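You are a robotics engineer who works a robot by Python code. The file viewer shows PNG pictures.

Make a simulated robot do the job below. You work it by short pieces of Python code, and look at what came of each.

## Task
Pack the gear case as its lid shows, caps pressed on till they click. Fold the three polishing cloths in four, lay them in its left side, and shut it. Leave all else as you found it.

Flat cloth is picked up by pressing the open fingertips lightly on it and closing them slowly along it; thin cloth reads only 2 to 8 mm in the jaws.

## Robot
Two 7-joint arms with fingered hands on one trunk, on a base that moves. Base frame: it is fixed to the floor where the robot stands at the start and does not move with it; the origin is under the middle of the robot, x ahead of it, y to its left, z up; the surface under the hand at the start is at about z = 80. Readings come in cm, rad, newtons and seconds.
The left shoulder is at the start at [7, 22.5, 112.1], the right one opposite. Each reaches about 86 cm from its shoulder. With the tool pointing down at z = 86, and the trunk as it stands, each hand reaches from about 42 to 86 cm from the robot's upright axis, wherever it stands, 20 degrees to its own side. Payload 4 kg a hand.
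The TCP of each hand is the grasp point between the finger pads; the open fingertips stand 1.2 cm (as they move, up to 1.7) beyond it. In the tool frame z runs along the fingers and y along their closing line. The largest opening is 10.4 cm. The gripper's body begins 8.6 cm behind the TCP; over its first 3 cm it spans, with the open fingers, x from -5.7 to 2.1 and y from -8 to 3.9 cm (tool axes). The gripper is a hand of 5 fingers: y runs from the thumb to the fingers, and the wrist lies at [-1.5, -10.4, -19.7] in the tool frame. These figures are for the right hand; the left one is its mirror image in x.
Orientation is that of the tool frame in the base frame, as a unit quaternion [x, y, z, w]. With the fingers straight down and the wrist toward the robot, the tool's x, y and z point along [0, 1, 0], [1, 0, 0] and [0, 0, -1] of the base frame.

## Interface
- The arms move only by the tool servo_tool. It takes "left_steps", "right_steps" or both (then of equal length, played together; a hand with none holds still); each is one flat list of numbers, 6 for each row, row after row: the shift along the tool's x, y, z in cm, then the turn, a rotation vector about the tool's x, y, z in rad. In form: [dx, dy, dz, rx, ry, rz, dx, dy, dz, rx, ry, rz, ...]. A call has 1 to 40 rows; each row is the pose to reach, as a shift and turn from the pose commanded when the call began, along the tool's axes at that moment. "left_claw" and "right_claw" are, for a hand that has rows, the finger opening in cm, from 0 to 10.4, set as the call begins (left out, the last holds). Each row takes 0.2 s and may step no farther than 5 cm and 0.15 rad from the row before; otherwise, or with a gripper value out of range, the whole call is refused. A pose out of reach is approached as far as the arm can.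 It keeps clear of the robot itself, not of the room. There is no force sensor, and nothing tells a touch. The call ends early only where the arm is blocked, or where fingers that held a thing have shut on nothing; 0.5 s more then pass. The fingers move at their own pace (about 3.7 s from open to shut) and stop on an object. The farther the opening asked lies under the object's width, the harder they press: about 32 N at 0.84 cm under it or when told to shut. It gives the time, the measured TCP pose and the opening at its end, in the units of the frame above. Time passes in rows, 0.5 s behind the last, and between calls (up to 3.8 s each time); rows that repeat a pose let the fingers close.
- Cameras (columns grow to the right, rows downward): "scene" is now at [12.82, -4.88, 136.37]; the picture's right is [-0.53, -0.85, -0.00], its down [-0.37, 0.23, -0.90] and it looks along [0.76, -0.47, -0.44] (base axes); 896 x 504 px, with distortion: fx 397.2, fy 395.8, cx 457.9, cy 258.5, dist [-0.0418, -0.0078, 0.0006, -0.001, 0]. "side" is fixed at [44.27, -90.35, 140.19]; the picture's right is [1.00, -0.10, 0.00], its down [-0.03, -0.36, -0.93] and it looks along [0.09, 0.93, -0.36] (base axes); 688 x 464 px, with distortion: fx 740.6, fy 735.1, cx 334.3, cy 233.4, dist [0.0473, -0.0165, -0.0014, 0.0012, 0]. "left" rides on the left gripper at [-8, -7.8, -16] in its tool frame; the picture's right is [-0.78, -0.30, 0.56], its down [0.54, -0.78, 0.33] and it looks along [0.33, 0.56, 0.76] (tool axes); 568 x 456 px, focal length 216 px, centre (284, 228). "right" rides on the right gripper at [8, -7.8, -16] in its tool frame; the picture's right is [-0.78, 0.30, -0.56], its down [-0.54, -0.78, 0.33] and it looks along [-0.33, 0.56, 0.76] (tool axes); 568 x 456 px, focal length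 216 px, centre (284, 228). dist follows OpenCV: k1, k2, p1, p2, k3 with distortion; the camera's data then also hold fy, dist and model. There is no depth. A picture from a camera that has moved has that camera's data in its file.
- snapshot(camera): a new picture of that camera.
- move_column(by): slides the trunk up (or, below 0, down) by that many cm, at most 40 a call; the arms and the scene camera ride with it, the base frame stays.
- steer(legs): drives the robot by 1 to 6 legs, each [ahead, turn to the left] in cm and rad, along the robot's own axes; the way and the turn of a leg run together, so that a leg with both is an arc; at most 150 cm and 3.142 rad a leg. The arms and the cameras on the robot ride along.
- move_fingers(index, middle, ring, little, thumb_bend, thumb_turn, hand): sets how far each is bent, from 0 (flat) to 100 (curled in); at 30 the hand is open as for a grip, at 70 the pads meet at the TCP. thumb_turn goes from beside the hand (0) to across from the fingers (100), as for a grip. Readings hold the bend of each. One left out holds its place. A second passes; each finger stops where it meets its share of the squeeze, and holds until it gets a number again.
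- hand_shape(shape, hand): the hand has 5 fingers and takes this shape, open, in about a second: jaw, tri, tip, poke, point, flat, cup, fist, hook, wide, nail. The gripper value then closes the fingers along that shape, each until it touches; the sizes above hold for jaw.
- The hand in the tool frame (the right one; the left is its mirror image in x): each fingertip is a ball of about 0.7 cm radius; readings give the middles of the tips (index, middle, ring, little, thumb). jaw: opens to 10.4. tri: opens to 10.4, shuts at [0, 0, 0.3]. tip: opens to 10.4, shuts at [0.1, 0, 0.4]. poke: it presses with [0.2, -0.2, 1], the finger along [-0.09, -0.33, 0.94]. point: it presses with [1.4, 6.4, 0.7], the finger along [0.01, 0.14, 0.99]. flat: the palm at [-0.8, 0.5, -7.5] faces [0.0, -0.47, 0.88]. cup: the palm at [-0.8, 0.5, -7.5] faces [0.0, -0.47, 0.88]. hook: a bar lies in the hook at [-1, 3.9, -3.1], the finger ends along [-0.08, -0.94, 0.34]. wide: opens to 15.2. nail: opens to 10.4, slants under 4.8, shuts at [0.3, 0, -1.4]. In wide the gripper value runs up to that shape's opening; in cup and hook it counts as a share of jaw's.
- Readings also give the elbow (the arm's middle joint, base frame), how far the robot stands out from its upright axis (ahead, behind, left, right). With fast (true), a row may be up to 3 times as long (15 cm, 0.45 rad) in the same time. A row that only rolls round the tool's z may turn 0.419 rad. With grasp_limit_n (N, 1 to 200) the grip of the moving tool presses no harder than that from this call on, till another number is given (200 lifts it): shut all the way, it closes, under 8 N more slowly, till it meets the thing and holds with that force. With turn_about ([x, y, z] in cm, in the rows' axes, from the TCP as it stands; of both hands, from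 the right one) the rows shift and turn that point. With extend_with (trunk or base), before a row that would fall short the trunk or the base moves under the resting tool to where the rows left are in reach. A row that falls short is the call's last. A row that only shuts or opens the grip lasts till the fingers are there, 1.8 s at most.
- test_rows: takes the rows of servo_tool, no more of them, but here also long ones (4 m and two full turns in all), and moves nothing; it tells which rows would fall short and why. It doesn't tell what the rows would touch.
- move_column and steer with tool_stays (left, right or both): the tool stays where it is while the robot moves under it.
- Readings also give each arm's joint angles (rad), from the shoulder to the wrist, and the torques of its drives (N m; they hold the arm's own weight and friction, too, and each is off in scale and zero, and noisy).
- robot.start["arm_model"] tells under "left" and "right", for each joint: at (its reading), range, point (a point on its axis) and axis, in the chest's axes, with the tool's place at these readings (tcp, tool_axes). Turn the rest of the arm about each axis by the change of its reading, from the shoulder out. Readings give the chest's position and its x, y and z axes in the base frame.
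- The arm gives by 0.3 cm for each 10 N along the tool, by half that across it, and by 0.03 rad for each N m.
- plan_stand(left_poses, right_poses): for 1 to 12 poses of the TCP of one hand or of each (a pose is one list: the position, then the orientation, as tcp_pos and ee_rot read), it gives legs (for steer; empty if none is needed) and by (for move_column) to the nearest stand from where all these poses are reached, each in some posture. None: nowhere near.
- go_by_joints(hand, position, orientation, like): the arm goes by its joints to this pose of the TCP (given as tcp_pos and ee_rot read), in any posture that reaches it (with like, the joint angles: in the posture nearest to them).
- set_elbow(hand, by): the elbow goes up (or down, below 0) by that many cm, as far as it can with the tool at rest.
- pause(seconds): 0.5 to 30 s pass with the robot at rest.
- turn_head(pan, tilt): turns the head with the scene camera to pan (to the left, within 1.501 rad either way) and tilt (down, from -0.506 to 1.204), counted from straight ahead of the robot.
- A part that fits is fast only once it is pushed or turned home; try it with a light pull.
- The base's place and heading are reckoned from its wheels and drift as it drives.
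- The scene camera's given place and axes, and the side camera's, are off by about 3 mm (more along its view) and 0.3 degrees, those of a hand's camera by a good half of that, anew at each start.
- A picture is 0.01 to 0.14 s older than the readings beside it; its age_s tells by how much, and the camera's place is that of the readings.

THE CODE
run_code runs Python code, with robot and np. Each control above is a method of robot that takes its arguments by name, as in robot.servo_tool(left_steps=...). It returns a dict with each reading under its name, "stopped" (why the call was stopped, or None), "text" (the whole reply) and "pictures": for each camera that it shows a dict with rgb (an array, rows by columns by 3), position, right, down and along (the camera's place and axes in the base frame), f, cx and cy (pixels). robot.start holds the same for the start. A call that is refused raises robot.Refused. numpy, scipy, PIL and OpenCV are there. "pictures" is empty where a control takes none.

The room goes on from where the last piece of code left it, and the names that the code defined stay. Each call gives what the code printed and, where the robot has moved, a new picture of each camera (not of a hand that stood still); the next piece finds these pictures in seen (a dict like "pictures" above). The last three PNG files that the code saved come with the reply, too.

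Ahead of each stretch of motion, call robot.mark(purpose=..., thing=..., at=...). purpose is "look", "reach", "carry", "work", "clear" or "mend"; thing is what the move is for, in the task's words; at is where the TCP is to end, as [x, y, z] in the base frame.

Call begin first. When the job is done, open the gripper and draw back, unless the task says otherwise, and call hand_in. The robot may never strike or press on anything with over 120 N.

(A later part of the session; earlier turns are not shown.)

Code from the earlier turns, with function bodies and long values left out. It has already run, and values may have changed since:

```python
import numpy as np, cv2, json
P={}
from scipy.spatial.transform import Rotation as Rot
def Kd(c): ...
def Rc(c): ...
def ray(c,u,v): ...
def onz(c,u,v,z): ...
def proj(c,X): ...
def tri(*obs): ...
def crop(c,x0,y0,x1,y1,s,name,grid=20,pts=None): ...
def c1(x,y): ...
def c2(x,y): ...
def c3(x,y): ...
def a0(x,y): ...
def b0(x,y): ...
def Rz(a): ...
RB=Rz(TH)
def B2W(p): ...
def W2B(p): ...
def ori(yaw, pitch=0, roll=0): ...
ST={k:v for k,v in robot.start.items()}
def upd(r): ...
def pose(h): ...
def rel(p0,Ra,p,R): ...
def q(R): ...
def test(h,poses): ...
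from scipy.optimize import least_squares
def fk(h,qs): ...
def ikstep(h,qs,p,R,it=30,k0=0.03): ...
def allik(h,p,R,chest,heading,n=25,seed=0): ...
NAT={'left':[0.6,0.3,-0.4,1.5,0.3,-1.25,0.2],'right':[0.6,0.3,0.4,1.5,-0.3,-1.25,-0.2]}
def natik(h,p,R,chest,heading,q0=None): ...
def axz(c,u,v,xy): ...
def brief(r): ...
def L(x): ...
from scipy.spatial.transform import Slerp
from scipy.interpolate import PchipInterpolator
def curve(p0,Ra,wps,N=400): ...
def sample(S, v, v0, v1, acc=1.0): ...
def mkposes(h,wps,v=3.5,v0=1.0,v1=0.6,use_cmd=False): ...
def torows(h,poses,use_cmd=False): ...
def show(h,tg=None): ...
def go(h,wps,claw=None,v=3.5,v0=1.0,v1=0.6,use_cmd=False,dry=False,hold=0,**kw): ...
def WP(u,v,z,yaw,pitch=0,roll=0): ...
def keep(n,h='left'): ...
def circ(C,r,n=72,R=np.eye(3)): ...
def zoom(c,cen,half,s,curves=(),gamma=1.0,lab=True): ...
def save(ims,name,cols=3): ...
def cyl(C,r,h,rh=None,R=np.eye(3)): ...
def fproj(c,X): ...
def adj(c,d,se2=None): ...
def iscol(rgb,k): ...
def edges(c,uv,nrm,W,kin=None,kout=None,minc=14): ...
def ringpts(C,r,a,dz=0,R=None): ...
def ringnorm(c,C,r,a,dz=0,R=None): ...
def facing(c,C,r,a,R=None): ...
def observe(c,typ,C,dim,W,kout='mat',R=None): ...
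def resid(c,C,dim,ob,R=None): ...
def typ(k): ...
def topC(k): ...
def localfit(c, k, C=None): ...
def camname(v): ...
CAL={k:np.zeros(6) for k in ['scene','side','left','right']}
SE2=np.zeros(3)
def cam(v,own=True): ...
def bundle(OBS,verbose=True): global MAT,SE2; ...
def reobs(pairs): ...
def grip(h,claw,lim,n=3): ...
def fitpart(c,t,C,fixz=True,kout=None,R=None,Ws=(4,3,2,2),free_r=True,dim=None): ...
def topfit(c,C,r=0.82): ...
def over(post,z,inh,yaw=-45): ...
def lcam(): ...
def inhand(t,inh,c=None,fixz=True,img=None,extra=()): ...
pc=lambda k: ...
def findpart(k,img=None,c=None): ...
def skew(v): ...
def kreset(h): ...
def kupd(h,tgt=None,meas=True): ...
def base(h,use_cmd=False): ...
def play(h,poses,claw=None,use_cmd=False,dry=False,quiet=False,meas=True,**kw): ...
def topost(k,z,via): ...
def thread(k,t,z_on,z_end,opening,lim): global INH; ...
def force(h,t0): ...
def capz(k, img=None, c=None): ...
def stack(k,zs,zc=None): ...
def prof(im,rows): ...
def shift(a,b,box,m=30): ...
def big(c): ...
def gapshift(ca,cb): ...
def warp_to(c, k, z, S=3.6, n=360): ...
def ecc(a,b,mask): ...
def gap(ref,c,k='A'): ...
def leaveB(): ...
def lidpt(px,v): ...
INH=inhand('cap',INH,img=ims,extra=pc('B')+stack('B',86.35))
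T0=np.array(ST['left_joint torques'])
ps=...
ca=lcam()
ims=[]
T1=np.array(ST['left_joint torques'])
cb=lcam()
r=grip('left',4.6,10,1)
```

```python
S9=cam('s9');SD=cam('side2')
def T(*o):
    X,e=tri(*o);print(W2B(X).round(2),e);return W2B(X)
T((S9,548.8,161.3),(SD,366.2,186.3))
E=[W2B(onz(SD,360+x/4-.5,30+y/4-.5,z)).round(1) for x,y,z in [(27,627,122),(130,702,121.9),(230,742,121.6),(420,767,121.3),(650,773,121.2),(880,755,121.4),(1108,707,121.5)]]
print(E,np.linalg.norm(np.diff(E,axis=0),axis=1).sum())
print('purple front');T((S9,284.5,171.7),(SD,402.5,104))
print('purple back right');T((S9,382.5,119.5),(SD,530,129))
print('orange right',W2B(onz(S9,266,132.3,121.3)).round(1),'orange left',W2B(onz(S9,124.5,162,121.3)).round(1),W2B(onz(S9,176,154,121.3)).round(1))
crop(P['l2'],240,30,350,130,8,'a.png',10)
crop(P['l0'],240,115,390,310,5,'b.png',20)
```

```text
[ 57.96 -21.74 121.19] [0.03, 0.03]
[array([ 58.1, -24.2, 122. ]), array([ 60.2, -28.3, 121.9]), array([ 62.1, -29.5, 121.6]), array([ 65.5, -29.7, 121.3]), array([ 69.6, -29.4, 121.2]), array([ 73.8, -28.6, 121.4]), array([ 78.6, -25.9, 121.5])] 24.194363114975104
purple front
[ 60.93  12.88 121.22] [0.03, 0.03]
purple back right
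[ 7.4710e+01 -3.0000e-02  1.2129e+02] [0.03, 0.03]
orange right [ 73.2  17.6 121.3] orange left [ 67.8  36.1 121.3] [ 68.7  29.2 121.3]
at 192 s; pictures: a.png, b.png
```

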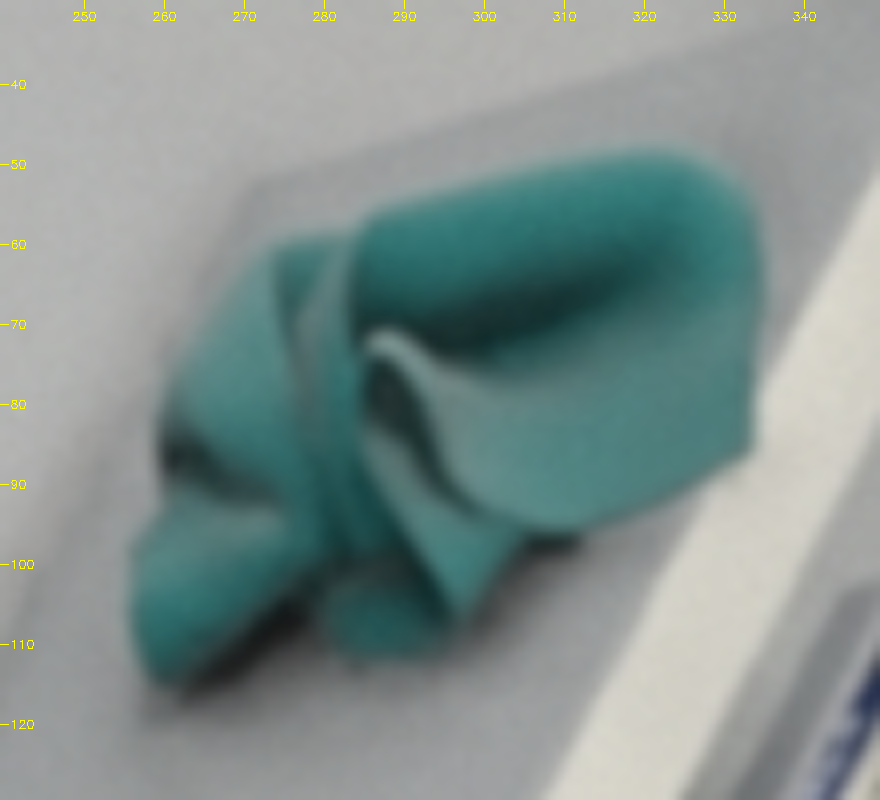

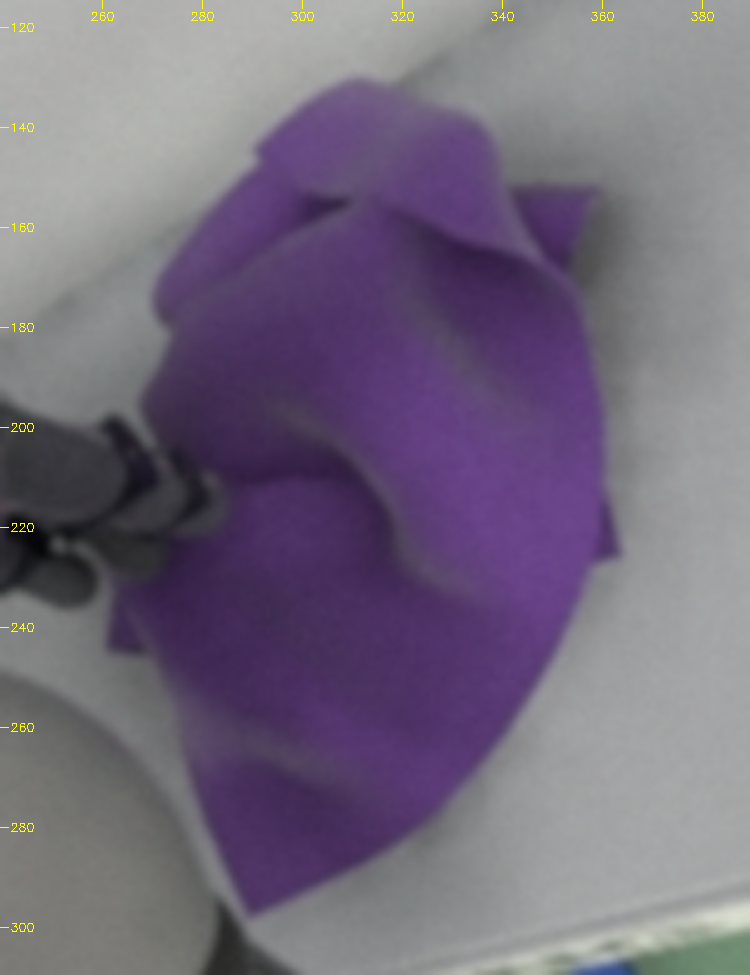

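```python
NAT['right']=NAT['left']
def play2(pl,pr,lc=None,rc=None,dry=False,meas=True,**kw):
    n=max(len(pl),len(pr));pl=pl+[pl[-1]]*(n-len(pl));pr=pr+[pr[-1]]*(n-len(pr))
    a={'left_steps':torows('left',pl),'right_steps':torows('right',pr)}
    if dry: print(n,'rows',[l for l in robot.test_rows(**a)['text'].split('\n') if 'fingertips' not in l]);return
    if lc is not None: a['left_claw']=float(lc)
    if rc is not None: a['right_claw']=float(rc)
    r=robot.servo_tool(**a,**kw);upd(r)
    if r['stopped']: print('STOPPED',r['stopped']);kreset('left');kreset('right')
    else: kupd('left',pl[-1],meas);kupd('right',pr[-1],meas)
    show('left',pl[-1]);show('right',pr[-1]);return r
def mk2(wl,wr,v=3.5,v0=1.0,v1=0.6):
    # both hands, waypoint by waypoint in step
    st={h:base(h) for h in('left','right')};W={'left':[st['left']]+wl,'right':[st['right']]+wr}
    d=[max(max(np.linalg.norm(W[h][i+1][0]-W[h][i][0]),32*np.linalg.norm(Rot.from_matrix(W[h][i][1].T@W[h][i+1][1]).as_rotvec())) for h in W)+1e-3 for i in range(len(wl))]
    s=np.r_[0,np.cumsum(d)];ts=sample(s[-1],v,min(v0,v),min(v1,v));o=[]
    for h in W:
        f=PchipInterpolator(s,np.array([W2B(w[0]) for w in W[h]]),axis=0);sl=Slerp(s,Rot.from_matrix(np.array([w[1] for w in W[h]])))
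        o.append([(B2W(f(t)),sl(min(t,s[-1])).as_matrix()) for t in ts])
    return o
def go2(wl,wr,lc=None,rc=None,v=3.5,v0=1.0,v1=0.6,dry=False,**kw):
    pl,pr=mk2(wl,wr,v,v0,v1);return play2(pl,pr,lc,rc,dry,**kw)
kreset('right');pr_,Rr_=pose('right');print(W2B(pr_))
robot.mark(purpose="clear",thing="blue cap",at=L(B2W([47,-10,94])))
pl=mkposes('left',[over('B',90.3,INH),WP(53.5,-22.5,92.5,-44),WP(47,-10,94,-40)],v=3.5)
pr=mkposes('right',[(pr_*[0.86,0.86,1],Rz(np.radians(-12))@Rr_)],v=1.2)
play2(pl,pr)
robot.mark(purpose="reach",thing="teal polishing cloth",at=L(B2W([61,-22.5,122.2])))
r=upd(robot.hand_shape(shape='tri',hand='right'))
brief(robot.move_column(by=15))
r=brief(robot.steer(legs=[[0,float(np.radians(23-10.75)-ST['robot x, y, heading'][2])]]))
kreset('left');kreset('right')
```

```text
[ 35.32970359 -49.80420509 113.57      ]
left t=194.5 B=[47.02 -9.99 94.04] w=4.62 q=[ 1.51  0.46 -1.56  2.02  0.94 -1.26  1.11] elb=[ 43.  29. 114.] chest=115.33 err=[0.02 0.01 0.04] rerr=[-0.001 -0.003  0.   ]
right t=194.5 B=[ 30.34 -42.82 113.53] w=10.37 q=[ 0.45  1.54  0.32  2.3   1.54 -1.78  0.87] elb=[ -0. -56. 116.] chest=115.33 err=[-0.04  0.01 -0.04] rerr=[-0.001  0.004  0.002]
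stopped None clock 197.7 chest [0.03, -0.04, 130.32] [0.03, -0.19, -0.342]
  left B [ 47.03 -10.   108.92] w 4.62 q [1.504, 0.457, -1.555, 2.018, 0.941, -1.264, 1.108] elb [ 43.  29. 128.]
  right B [ 30.4  -42.82 128.53] w 10.23 q [0.447, 1.541, 0.318, 2.295, 1.541, -1.772, 0.871] elb [ -0. -56. 131.]
stopped None clock 199.8 chest [0.06, -0.11, 130.32] [-0.08, -0.13, 0.204]
  left B [ 45.34  16.14 109.03] w 4.62 q [1.504, 0.457, -1.552, 2.018, 0.942, -1.264, 1.107] elb [ 21.  47. 128.]
  right B [ 48.36 -20.62 128.51] w 10.23 q [0.449, 1.534, 0.319, 2.297, 1.538, -1.778, 0.871] elb [ 30. -48. 131.]
at 200 s; pictures: scene, right, left, side
```

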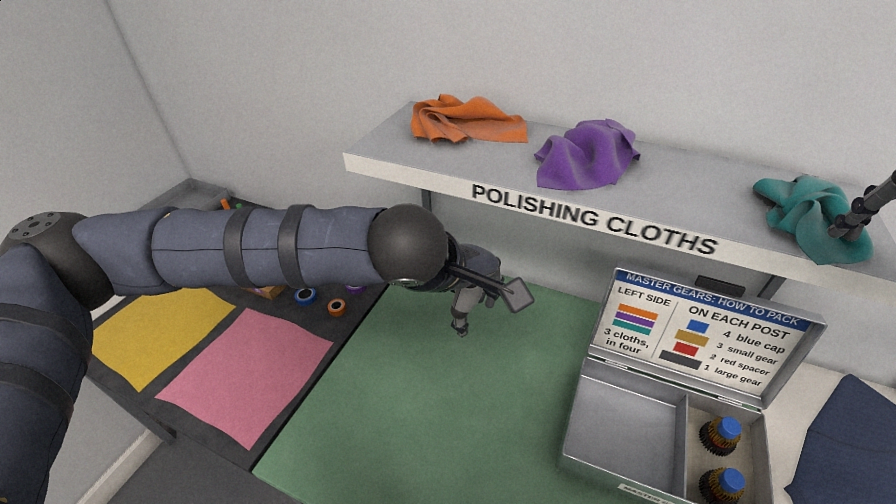

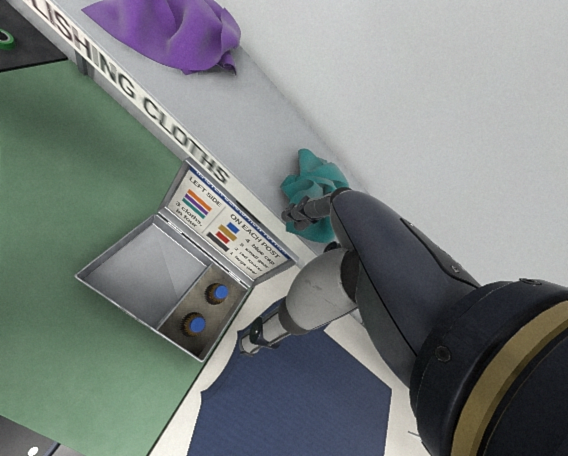

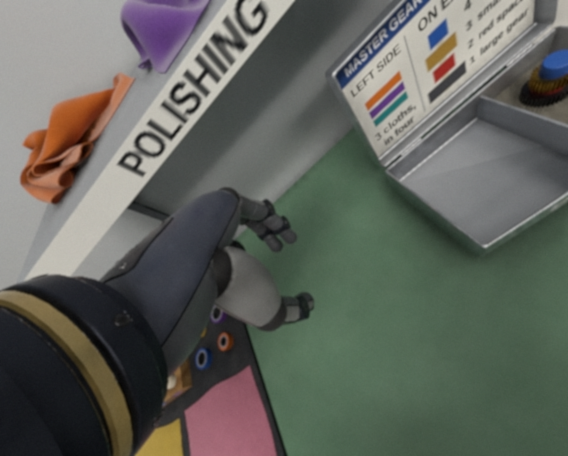

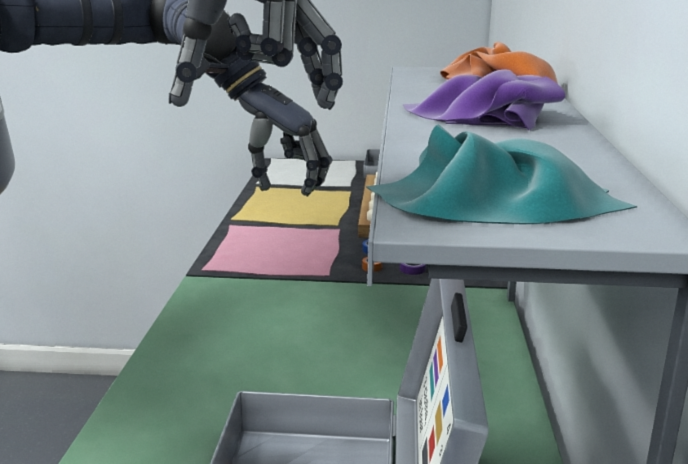

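```python
keep(11)
LM={'capA':[46.32,-26.58,88.1],'capB':[55.33,-26.58,88.1],'FL':[41.3,-1.34,86.5],'BL':[60.83,-1.42,86.4],'purple':[60.93,12.88,121.22],'teal':[57.96,-21.74,121.19]}
ims=[]
for v in ['s11','r11']:
    c=cam(v)
    for k in LM: 
        X=B2W(LM[k]);ims.append(zoom(c,proj(c,X)[0],16,7,[circ(X,1.6,24)] if 'cap' in k else [np.array([X,X+[0,0,.01]])],0.8))
save(ims,'a.png',6)
save([zoom(cam('s11'),(815,225),60,6),zoom(cam('r11'),(310,200),60,6)],'b.png')
```

```text
at 200 s; pictures: a.png, b.png
```

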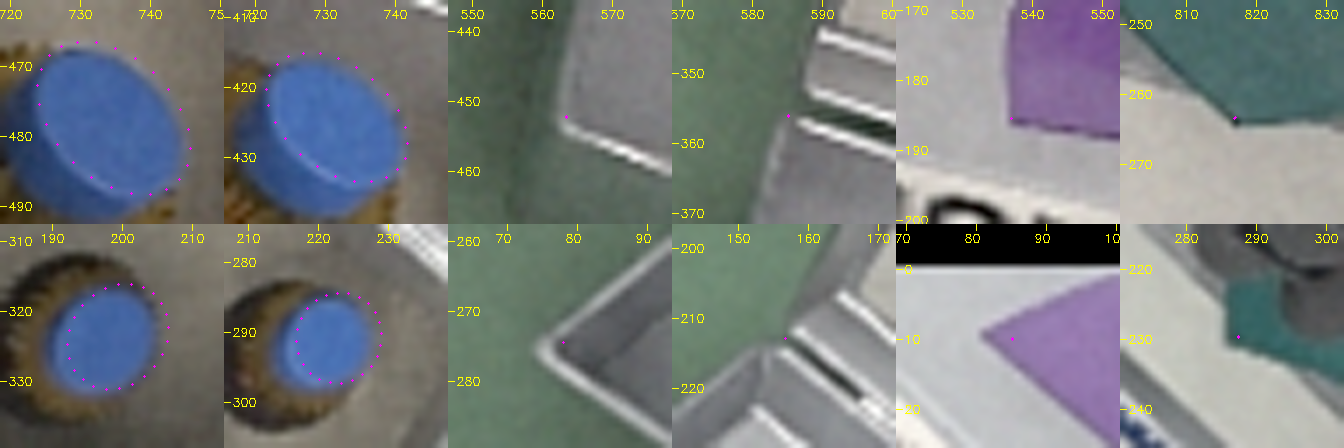

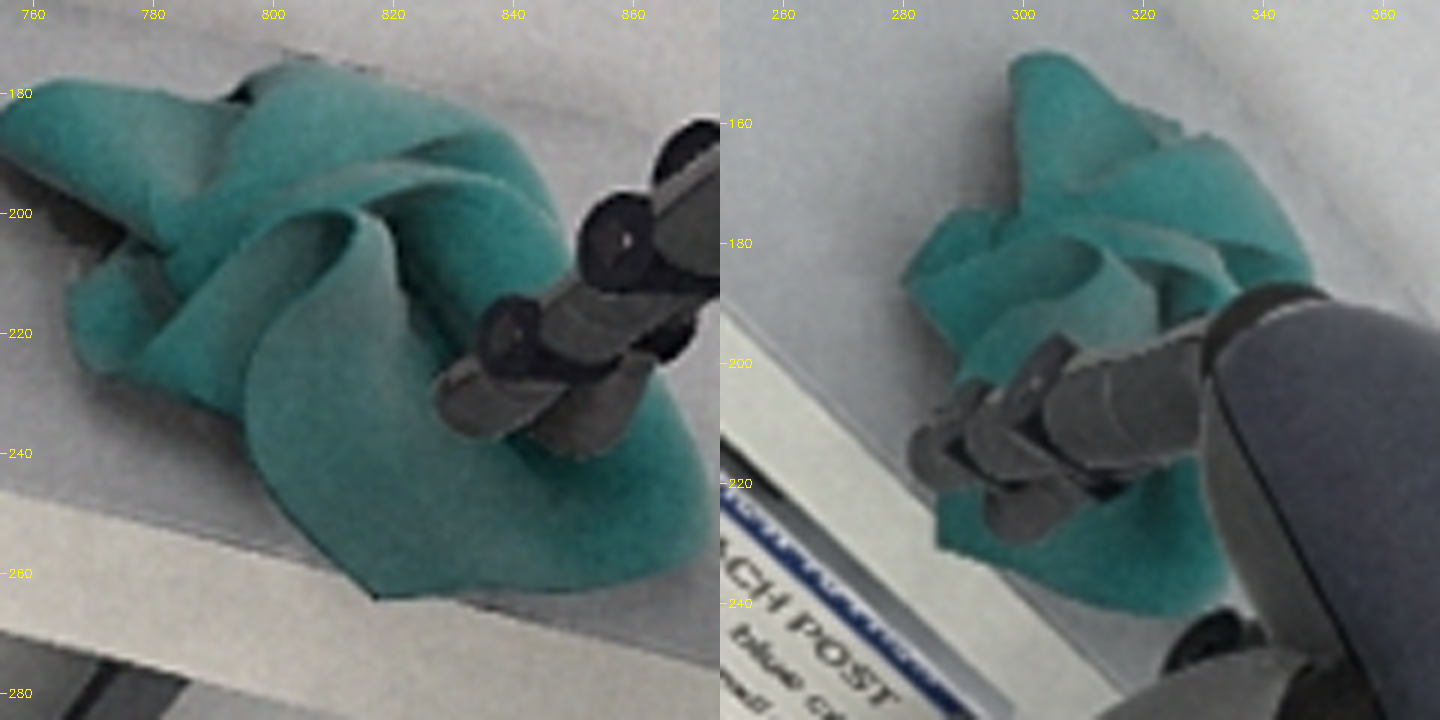

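```python
c=P['r11'];obs={'capA':(197.3,324.3),'capB':(220.8,294.3),'FL':(75.2,275.6),'BL':(153.3,214.6),'purple':(81,9.2),'teal':(285.6,231)}
def f(x): 
    cc=adj(c,x);return np.r_[np.concatenate([fproj(cc,B2W(LM[k]))[0]-obs[k] for k in obs]),x[:3]/.2,x[3:]/.005]
s=least_squares(f,np.zeros(6));CAL['right']=s.x;print(s.x.round(4),s.fun.round(1))
def topview(c,z,u0,u1,v0,v1,s=12,F=None,step=5):
    # picture resampled on the plane z; up = +u, left = +v
    F=B2W if F is None else F
    us=np.arange(u1,u0,-1/s);vs=np.arange(v1,v0,-1/s);V,U=np.meshgrid(vs,us)
    M=np.array([F([1,0,0]),F([0,1,0]),F([0,0,1])]);X=np.c_[U.ravel(),V.ravel(),np.full(U.size,z)]@M
    uv=fproj(c,X).astype(np.float32);Y=(X-c['position'])@Rc(c).T;uv[(Y[:,2]<1)|(np.hypot(Y[:,0],Y[:,1])>1.75*Y[:,2])]=-9
    im=cv2.remap(c['rgb'],uv[:,0].reshape(U.shape),uv[:,1].reshape(U.shape),cv2.INTER_CUBIC).copy()
    for a in np.arange(np.ceil(u0/step)*step,u1,step):
        cv2.putText(im,f'{a:g}',(2,int((u1-a)*s)+4),0,0.45,(255,255,0),1)
        for b in np.arange(np.ceil(v0/step)*step,v1,step): cv2.drawMarker(im,(int(round((v1-b)*s)),int(round((u1-a)*s))),(255,255,0),0,5,1)
    for b in np.arange(np.ceil(v0/step)*step,v1,step): cv2.putText(im,f'{b:g}',(int((v1-b)*s)-8,12),0,0.45,(255,255,0),1)
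    return im
save([topview(cam(v),121.3,55,71,-31,-15,28,step=2) for v in ['s11','s9','r11','l2','side2']],'a.png')
```

```text
[ 0.1127 -0.0901  0.1683  0.0028  0.0051  0.0006] [ 0.1  0.9  0.4 -2.2 -0.8  0.5  1.1 -0.8  0.1  0.4 -0.1 -0.1  0.6 -0.5
  0.8  0.6  1.   0.1]
at 200 s; pictures: a.png
```

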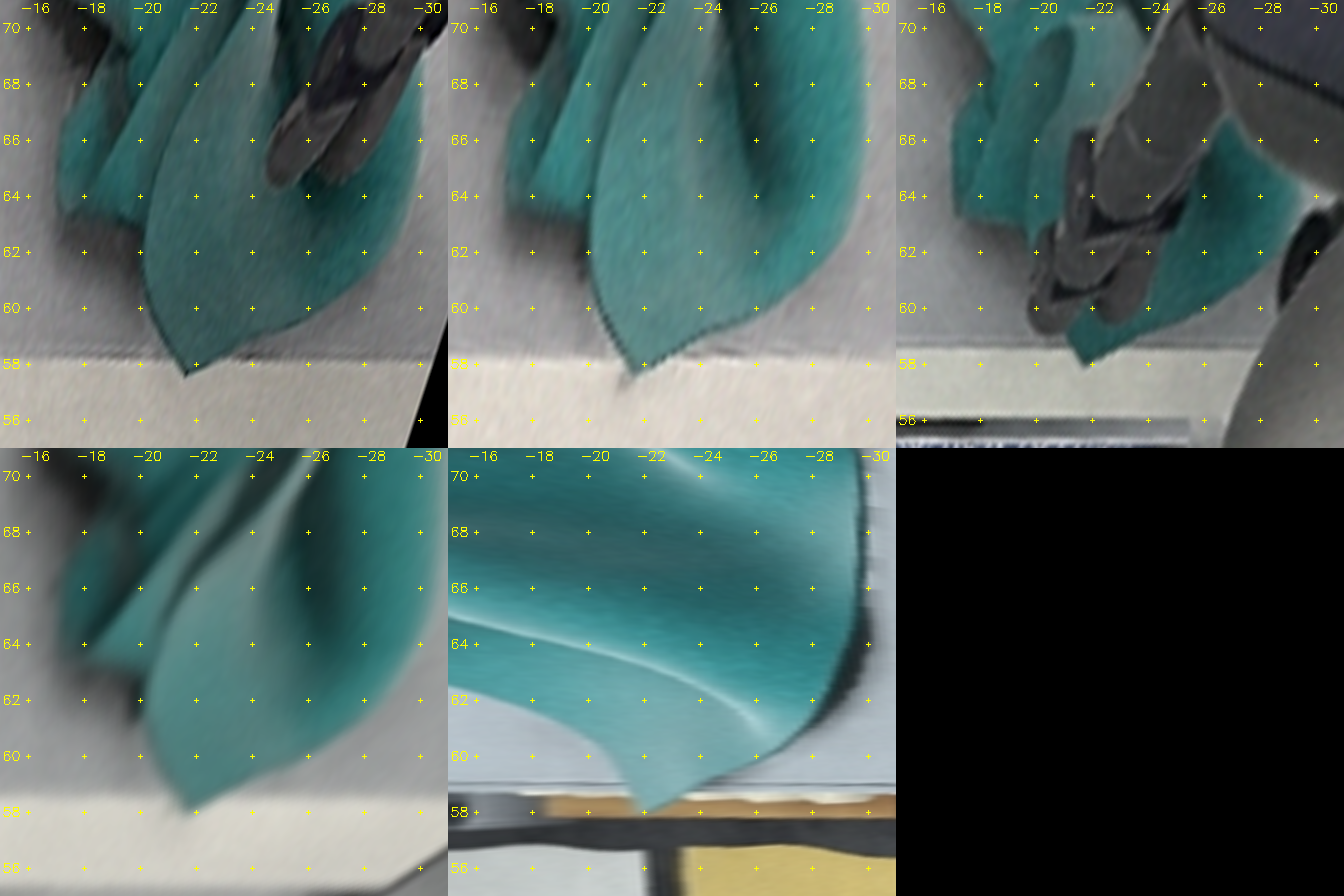

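```python
HD=23.0
def F2W(p): return RB@Rz(np.radians(HD))@np.array(p,float)
def W2F(p): return (RB@Rz(np.radians(HD))).T@np.array(p,float)
def FP(x,y,z,yaw,pitch=0,roll=0): return (F2W([x,y,z]),ori(yaw+HD,pitch,roll))
print(W2F(pose('left')[0]))
robot.mark(purpose="reach",thing="teal polishing cloth",at=L(B2W([60.95,-22.6,122.2])))
pr=mkposes('right',[WP(56,-21.3,128,-5),WP(60.5,-22.5,125.6,-16),WP(60.95,-22.6,123.8,-16)],v=1.9,v1=0.5)
pl=mkposes('left',[FP(46,22,104,-45)],v=2.4)
play2(pl,pr,dry=True)
r=play2(pl,pr,rc=2.2);print(r['right_fingertips'])
```

```text
[ 48.03745389  -2.85753812 109.03      ]
13 rows ['every row is in reach']
left t=202.8 B=[ 33.69  38.28 103.98] w=4.62 q=[ 1.39  1.28 -1.6   2.15  1.32 -0.78  0.15] elb=[ -3.  56. 128.] chest=130.41 err=[-0.06  0.05 -0.02] rerr=[-0.002 -0.004 -0.   ]
right t=202.8 B=[ 60.86 -22.57 123.82] w=2.41 q=[-0.11  1.99  0.28  2.01  1.4  -1.3   1.28] elb=[ 30. -44. 144.] chest=130.41 err=[-0.09  0.03  0.02] rerr=[ 0.001 -0.001  0.002]
[[0.85, 1.78, 0.37], [-0.73, 1.92, 0.36], [-2.49, -0.63, -5.44], [-3.73, -0.81, -6.26], [0.0, -1.91, 0.26]]
at 203 s; pictures: scene, right, left, side
```

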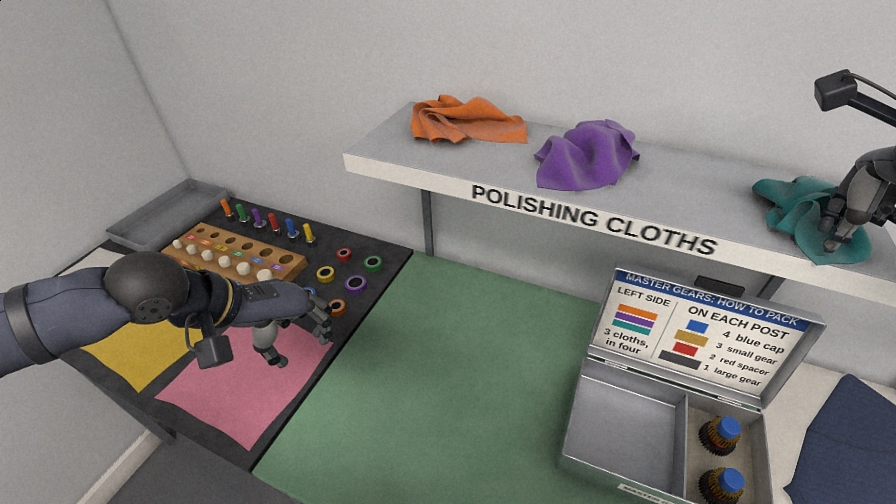

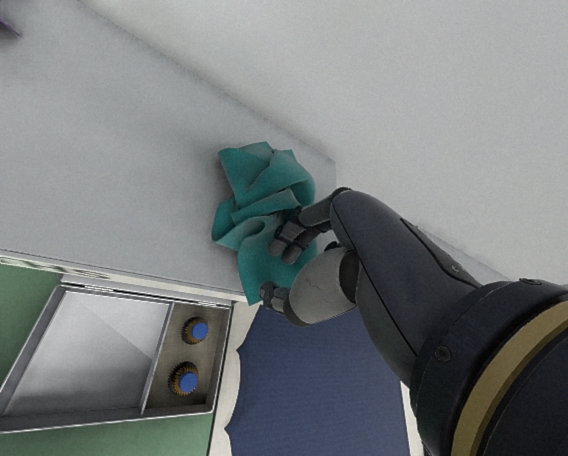

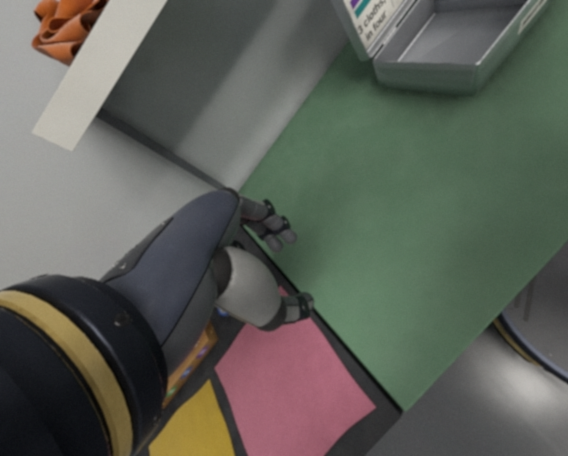

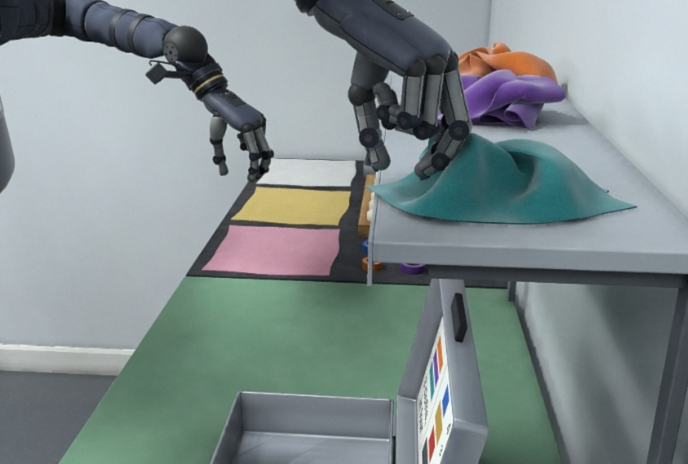

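```python
T0=np.array(ST['right_joint torques'])
r=go('right',[WP(61.1,-22.6,122.15,-16)],v=0.6,v0=0.6,v1=0.3,meas=False);force('right',T0)
def snap(n):
    c=robot.snapshot(camera=n)['pictures'][n];return adj(c,CAL[n],SE2 if n=='side' else None)
a=[zoom(snap('side'),(410,180),60,5),zoom(snap('right'),(275,270),50,6)]
r=grip('right',0,7,1);force('right',T0)
a+=[zoom(snap('side'),(410,180),60,5),zoom(snap('right'),(275,270),50,6)];save(a,'a.png',2)
```

```text
right t=203.9 B=[ 61.02 -22.52 122.33] w=2.41 q=[-0.14  1.98  0.26  2.02  1.36 -1.28  1.31] elb=[ 30. -44. 144.] chest=130.41 err=[-0.08  0.08  0.18] rerr=[ 0.001 -0.004  0.002]
force on hand [ 0.7 -0.7  2.8] dtau [-0.85 -1.31 -0.87  0.83  0.3  -0.15 -0.03]
right t=204.6 B=[ 61.05 -22.54 122.23] w=1.56 q=[-0.14  1.98  0.26  2.02  1.36 -1.28  1.31] elb=[ 30. -44. 144.] chest=130.41
None [[0.79, 1.28, 0.36], [-0.9, 1.29, 0.31], [-2.54, -0.81, -5.77], [-3.5, -0.77, -6.41], [0.05, -1.06, 0.12]]
force on hand [ 1.9 -0.4  1.8] dtau [-0.85 -0.48 -0.7   0.83  0.52 -0.18 -0.11]
at 205 s; pictures: scene, right, side, a.png
```

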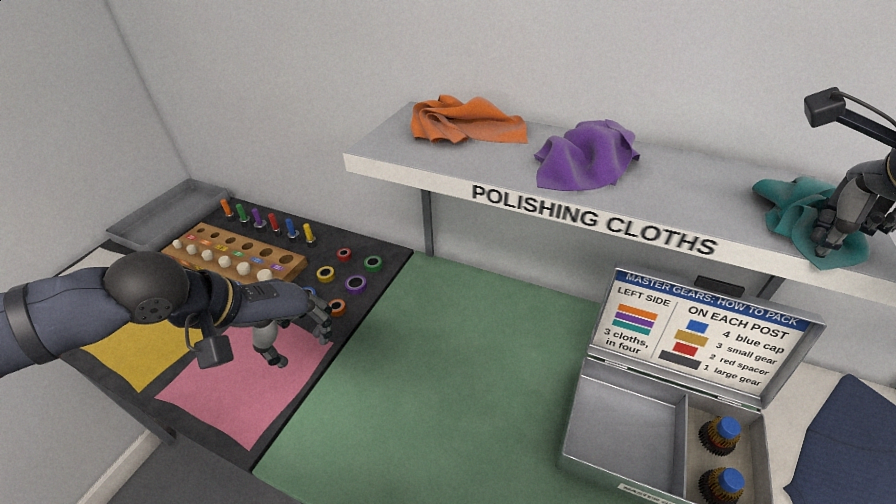

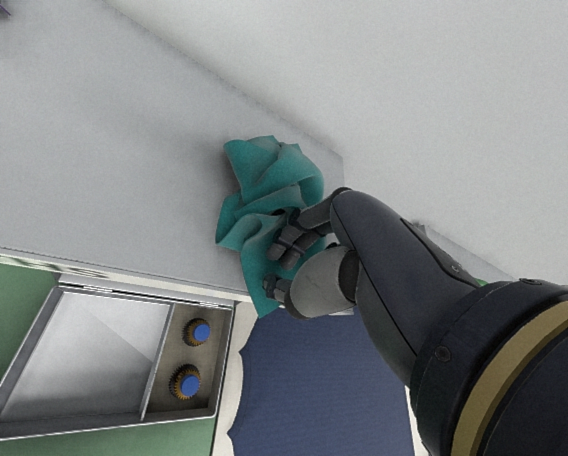

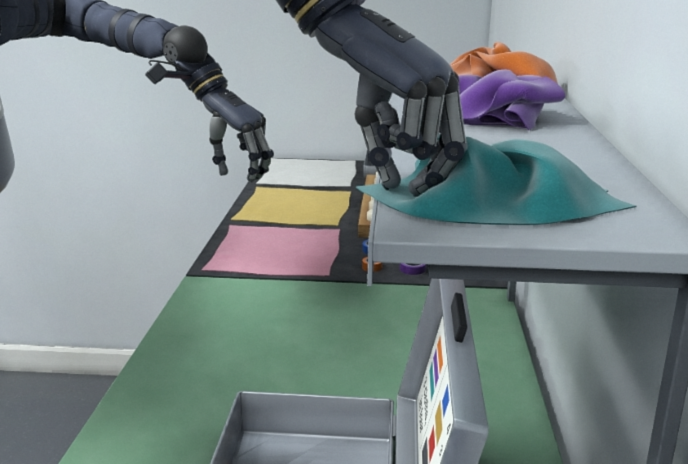

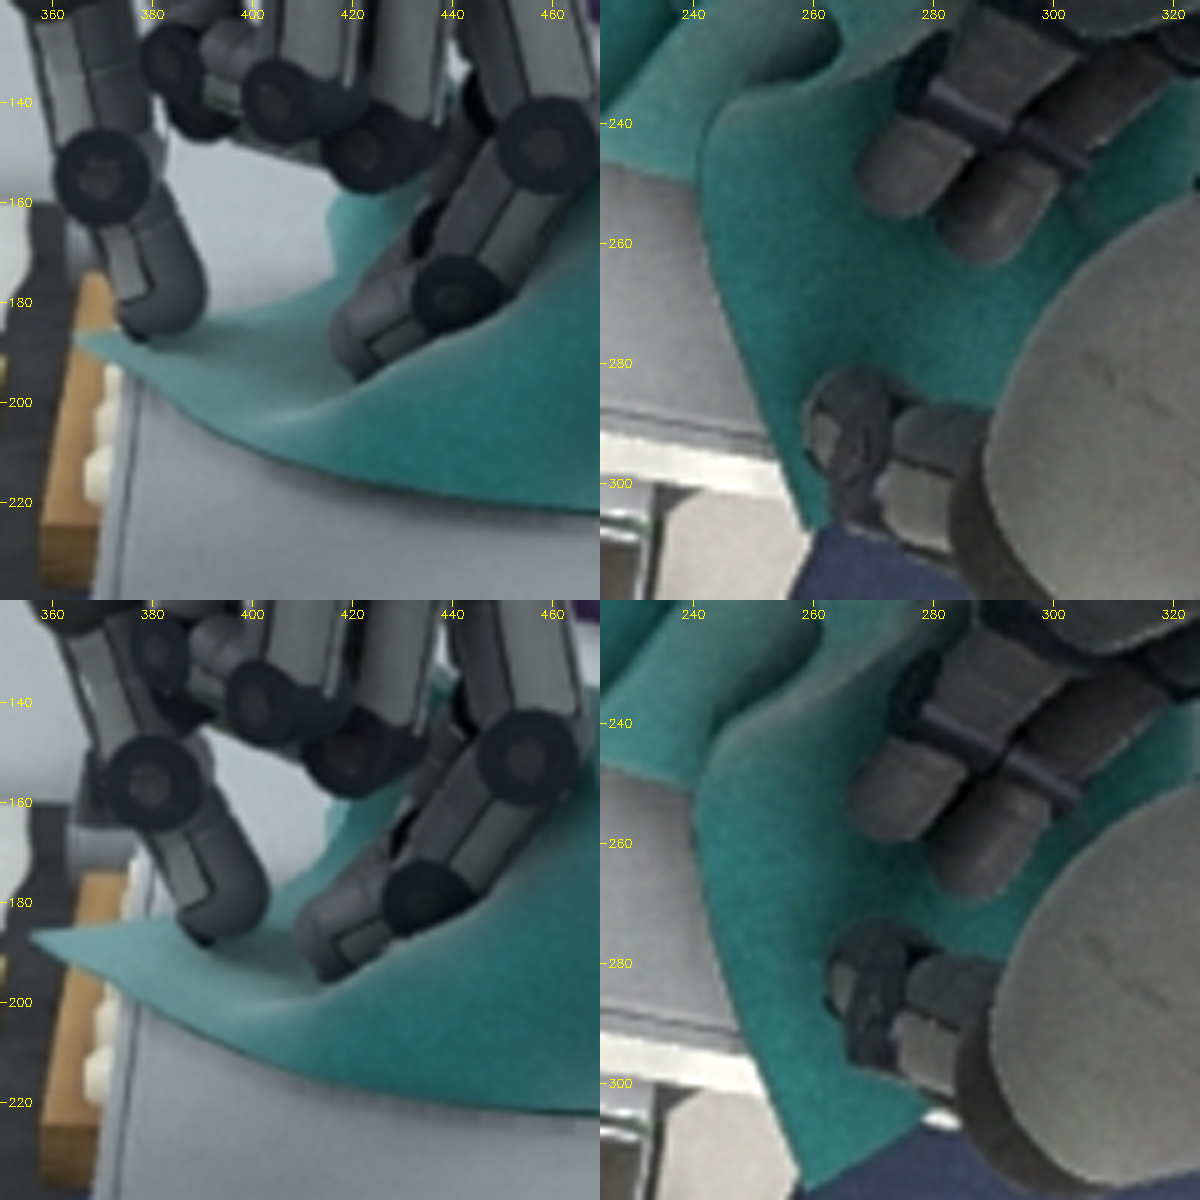

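```python
r=upd(robot.snapshot(camera='right'));print(r['text'][:1500])
a=[zoom(snap('side'),(400,180),60,5),zoom(snap('right'),(275,280),50,6)];save(a,'a.png',2)
```

```text
taken
at 205 s; pictures: a.png
```

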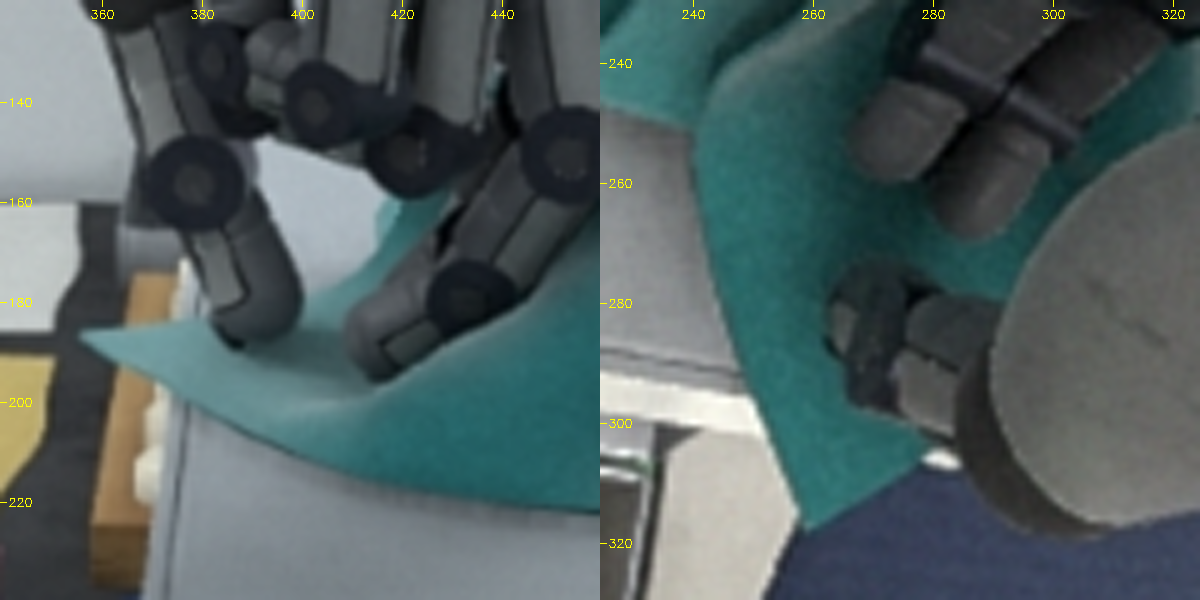

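```python
robot.mark(purpose="mend",thing="teal polishing cloth",at=L(B2W([61.3,-22.7,121.9])))
r=go('right',[WP(61.1,-22.6,123.0,-16,-2)],v=0.5,v0=0.5,v1=0.4,meas=False)
r=go('right',[WP(61.3,-22.65,123.0,-16,-5)],v=0.4,v0=0.4,v1=0.4,claw=2.9,grasp_limit_n=20,hold=1);T0=np.array(ST['right_joint torques'])
r=go('right',[WP(61.35,-22.65,121.85,-16,-5)],v=0.4,v0=0.4,v1=0.3,meas=False);force('right',T0);print(r['right_fingertips'])
a=[zoom(snap('side'),(400,180),50,5),zoom(snap('right'),(275,275),50,5)]
r=grip('right',1.7,20,1);force('right',T0)
a+=[zoom(snap('side'),(400,180),50,5),zoom(snap('right'),(275,275),50,5)];save(a,'a.png',2)
```

```text
STOPPED stopped in row 3 (right hand): the held thing left the tool; the commanded pose is now the measured one
right t=205.7 B=[ 61.07 -22.5  122.98] w=0.0 q=[-0.15  2.    0.29  1.98  1.42 -1.29  1.26] elb=[ 30. -44. 144.] chest=130.41 err=[-0.03  0.1  -0.02] rerr=[-0.001 -0.001  0.002]
right t=207.2 B=[ 61.35 -22.69 123.  ] w=2.86 q=[-0.18  2.02  0.3   1.92  1.5  -1.29  1.21] elb=[ 31. -44. 145.] chest=130.41 err=[ 0.05 -0.04  0.  ] rerr=[-0.002  0.001  0.003]
right t=207.9 B=[ 61.4  -22.62 122.56] w=2.89 q=[-0.19  2.01  0.3   1.94  1.47 -1.27  1.23] elb=[ 31. -44. 144.] chest=130.43 err=[0.05 0.03 0.71] rerr=[-0.001 -0.014  0.004]
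force on hand [ 2.2 -1.3 11.3] dtau [-4.45 -2.97 -4.01  2.78  1.18 -0.45 -0.02]
[[0.79, 2.15, 0.35], [-0.87, 2.23, 0.4], [-2.51, -0.73, -5.63], [-3.55, -0.85, -6.25], [0.09, -2.21, 0.36]]
right t=209.0 B=[ 61.36 -22.59 122.39] w=1.67 q=[-0.19  2.    0.3   1.94  1.47 -1.27  1.23] elb=[ 31. -44. 144.] chest=130.41
None [[0.75, 1.15, 0.2], [-0.86, 1.34, 0.23], [-2.51, -0.73, -5.63], [-3.55, -0.85, -6.25], [0.04, -1.02, 0.16]]
force on hand [3.5 0.2 7.7] dtau [-3.06 -2.04 -3.38  2.21  0.98 -0.57 -0.13]
at 209 s; pictures: scene, right, side, a.png
```

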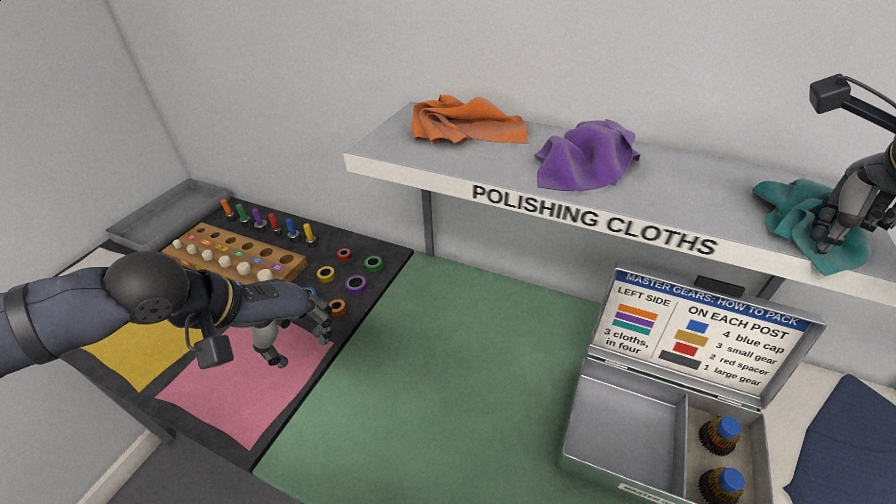

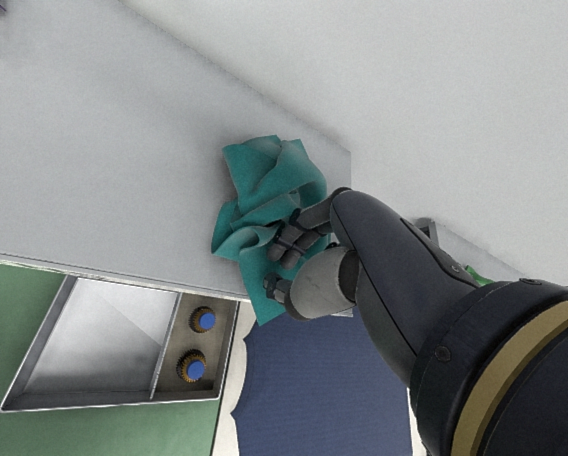

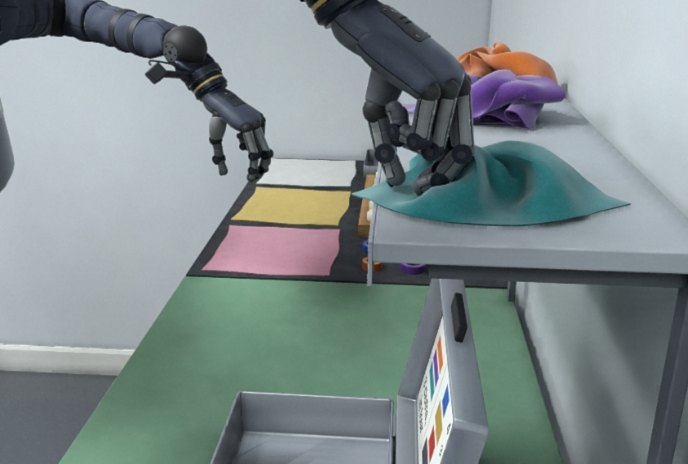

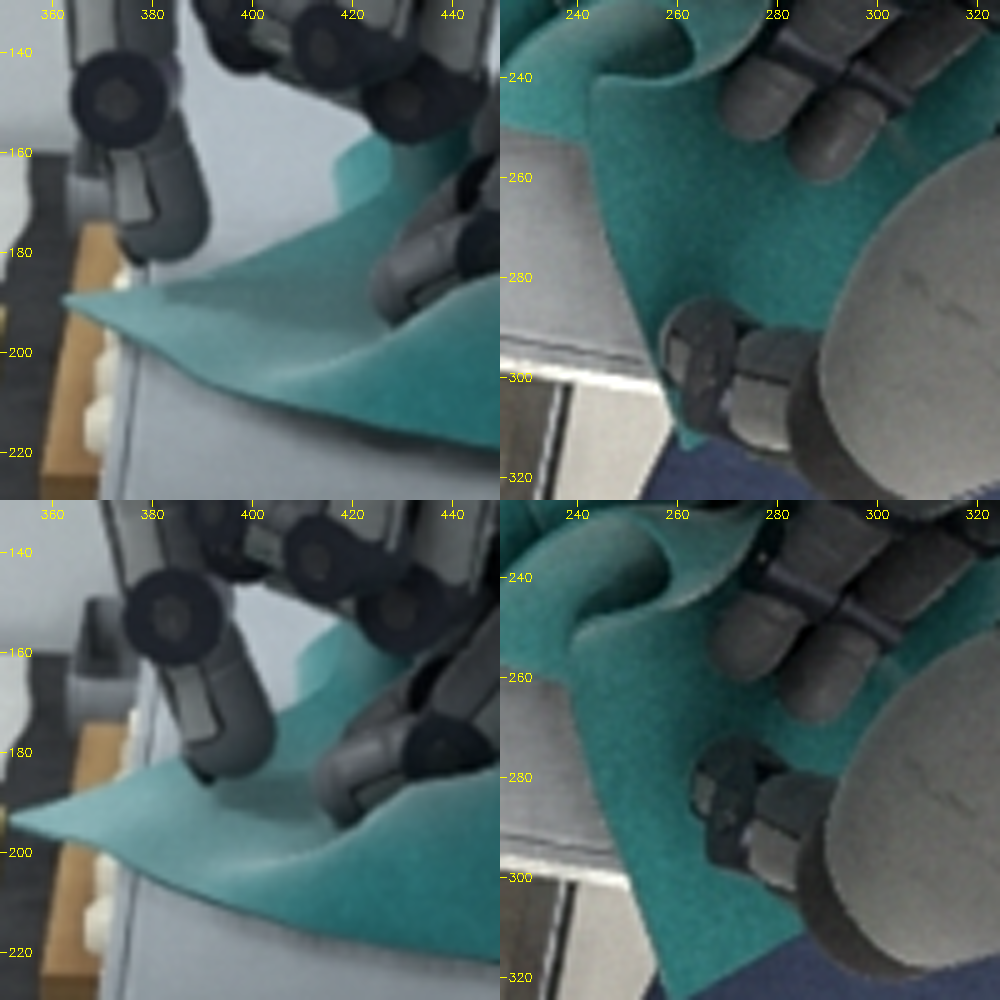

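```python
r=go('right',[WP(62.8,-23.05,122.1,-16,-4)],v=0.45,v0=0.45,v1=0.4,claw=2.9,meas=False)
r=go('right',[WP(62.6,-23.0,123.3,-16,0),WP(61.5,-22.6,123.3,-16,5)],v=0.8,v0=0.8,v1=0.5);T0=np.array(ST['right_joint torques'])
cs,cr=snap('side'),snap('right')
save([zoom(cs,(400,180),50,5),zoom(cr,(275,275),50,5),topview(cr,121.3,55,71,-31,-15,28,step=2),topview(snap('scene'),121.3,55,71,-31,-15,28,step=2)],'a.png',2)
```

```text
right t=210.4 B=[ 62.74 -22.94 122.64] w=3.09 q=[-0.22  2.02  0.31  1.9   1.46 -1.24  1.22] elb=[ 31. -43. 145.] chest=130.41 err=[-0.06  0.11  0.54] rerr=[ 0.003 -0.011 -0.003]
right t=212.0 B=[ 61.47 -22.57 123.34] w=3.06 q=[-0.11  1.98  0.25  2.06  1.27 -1.28  1.36] elb=[ 30. -45. 144.] chest=130.41 err=[-0.03  0.03  0.04] rerr=[-0.001 -0.001 -0.002]
at 212 s; pictures: scene, right, side, a.png
```

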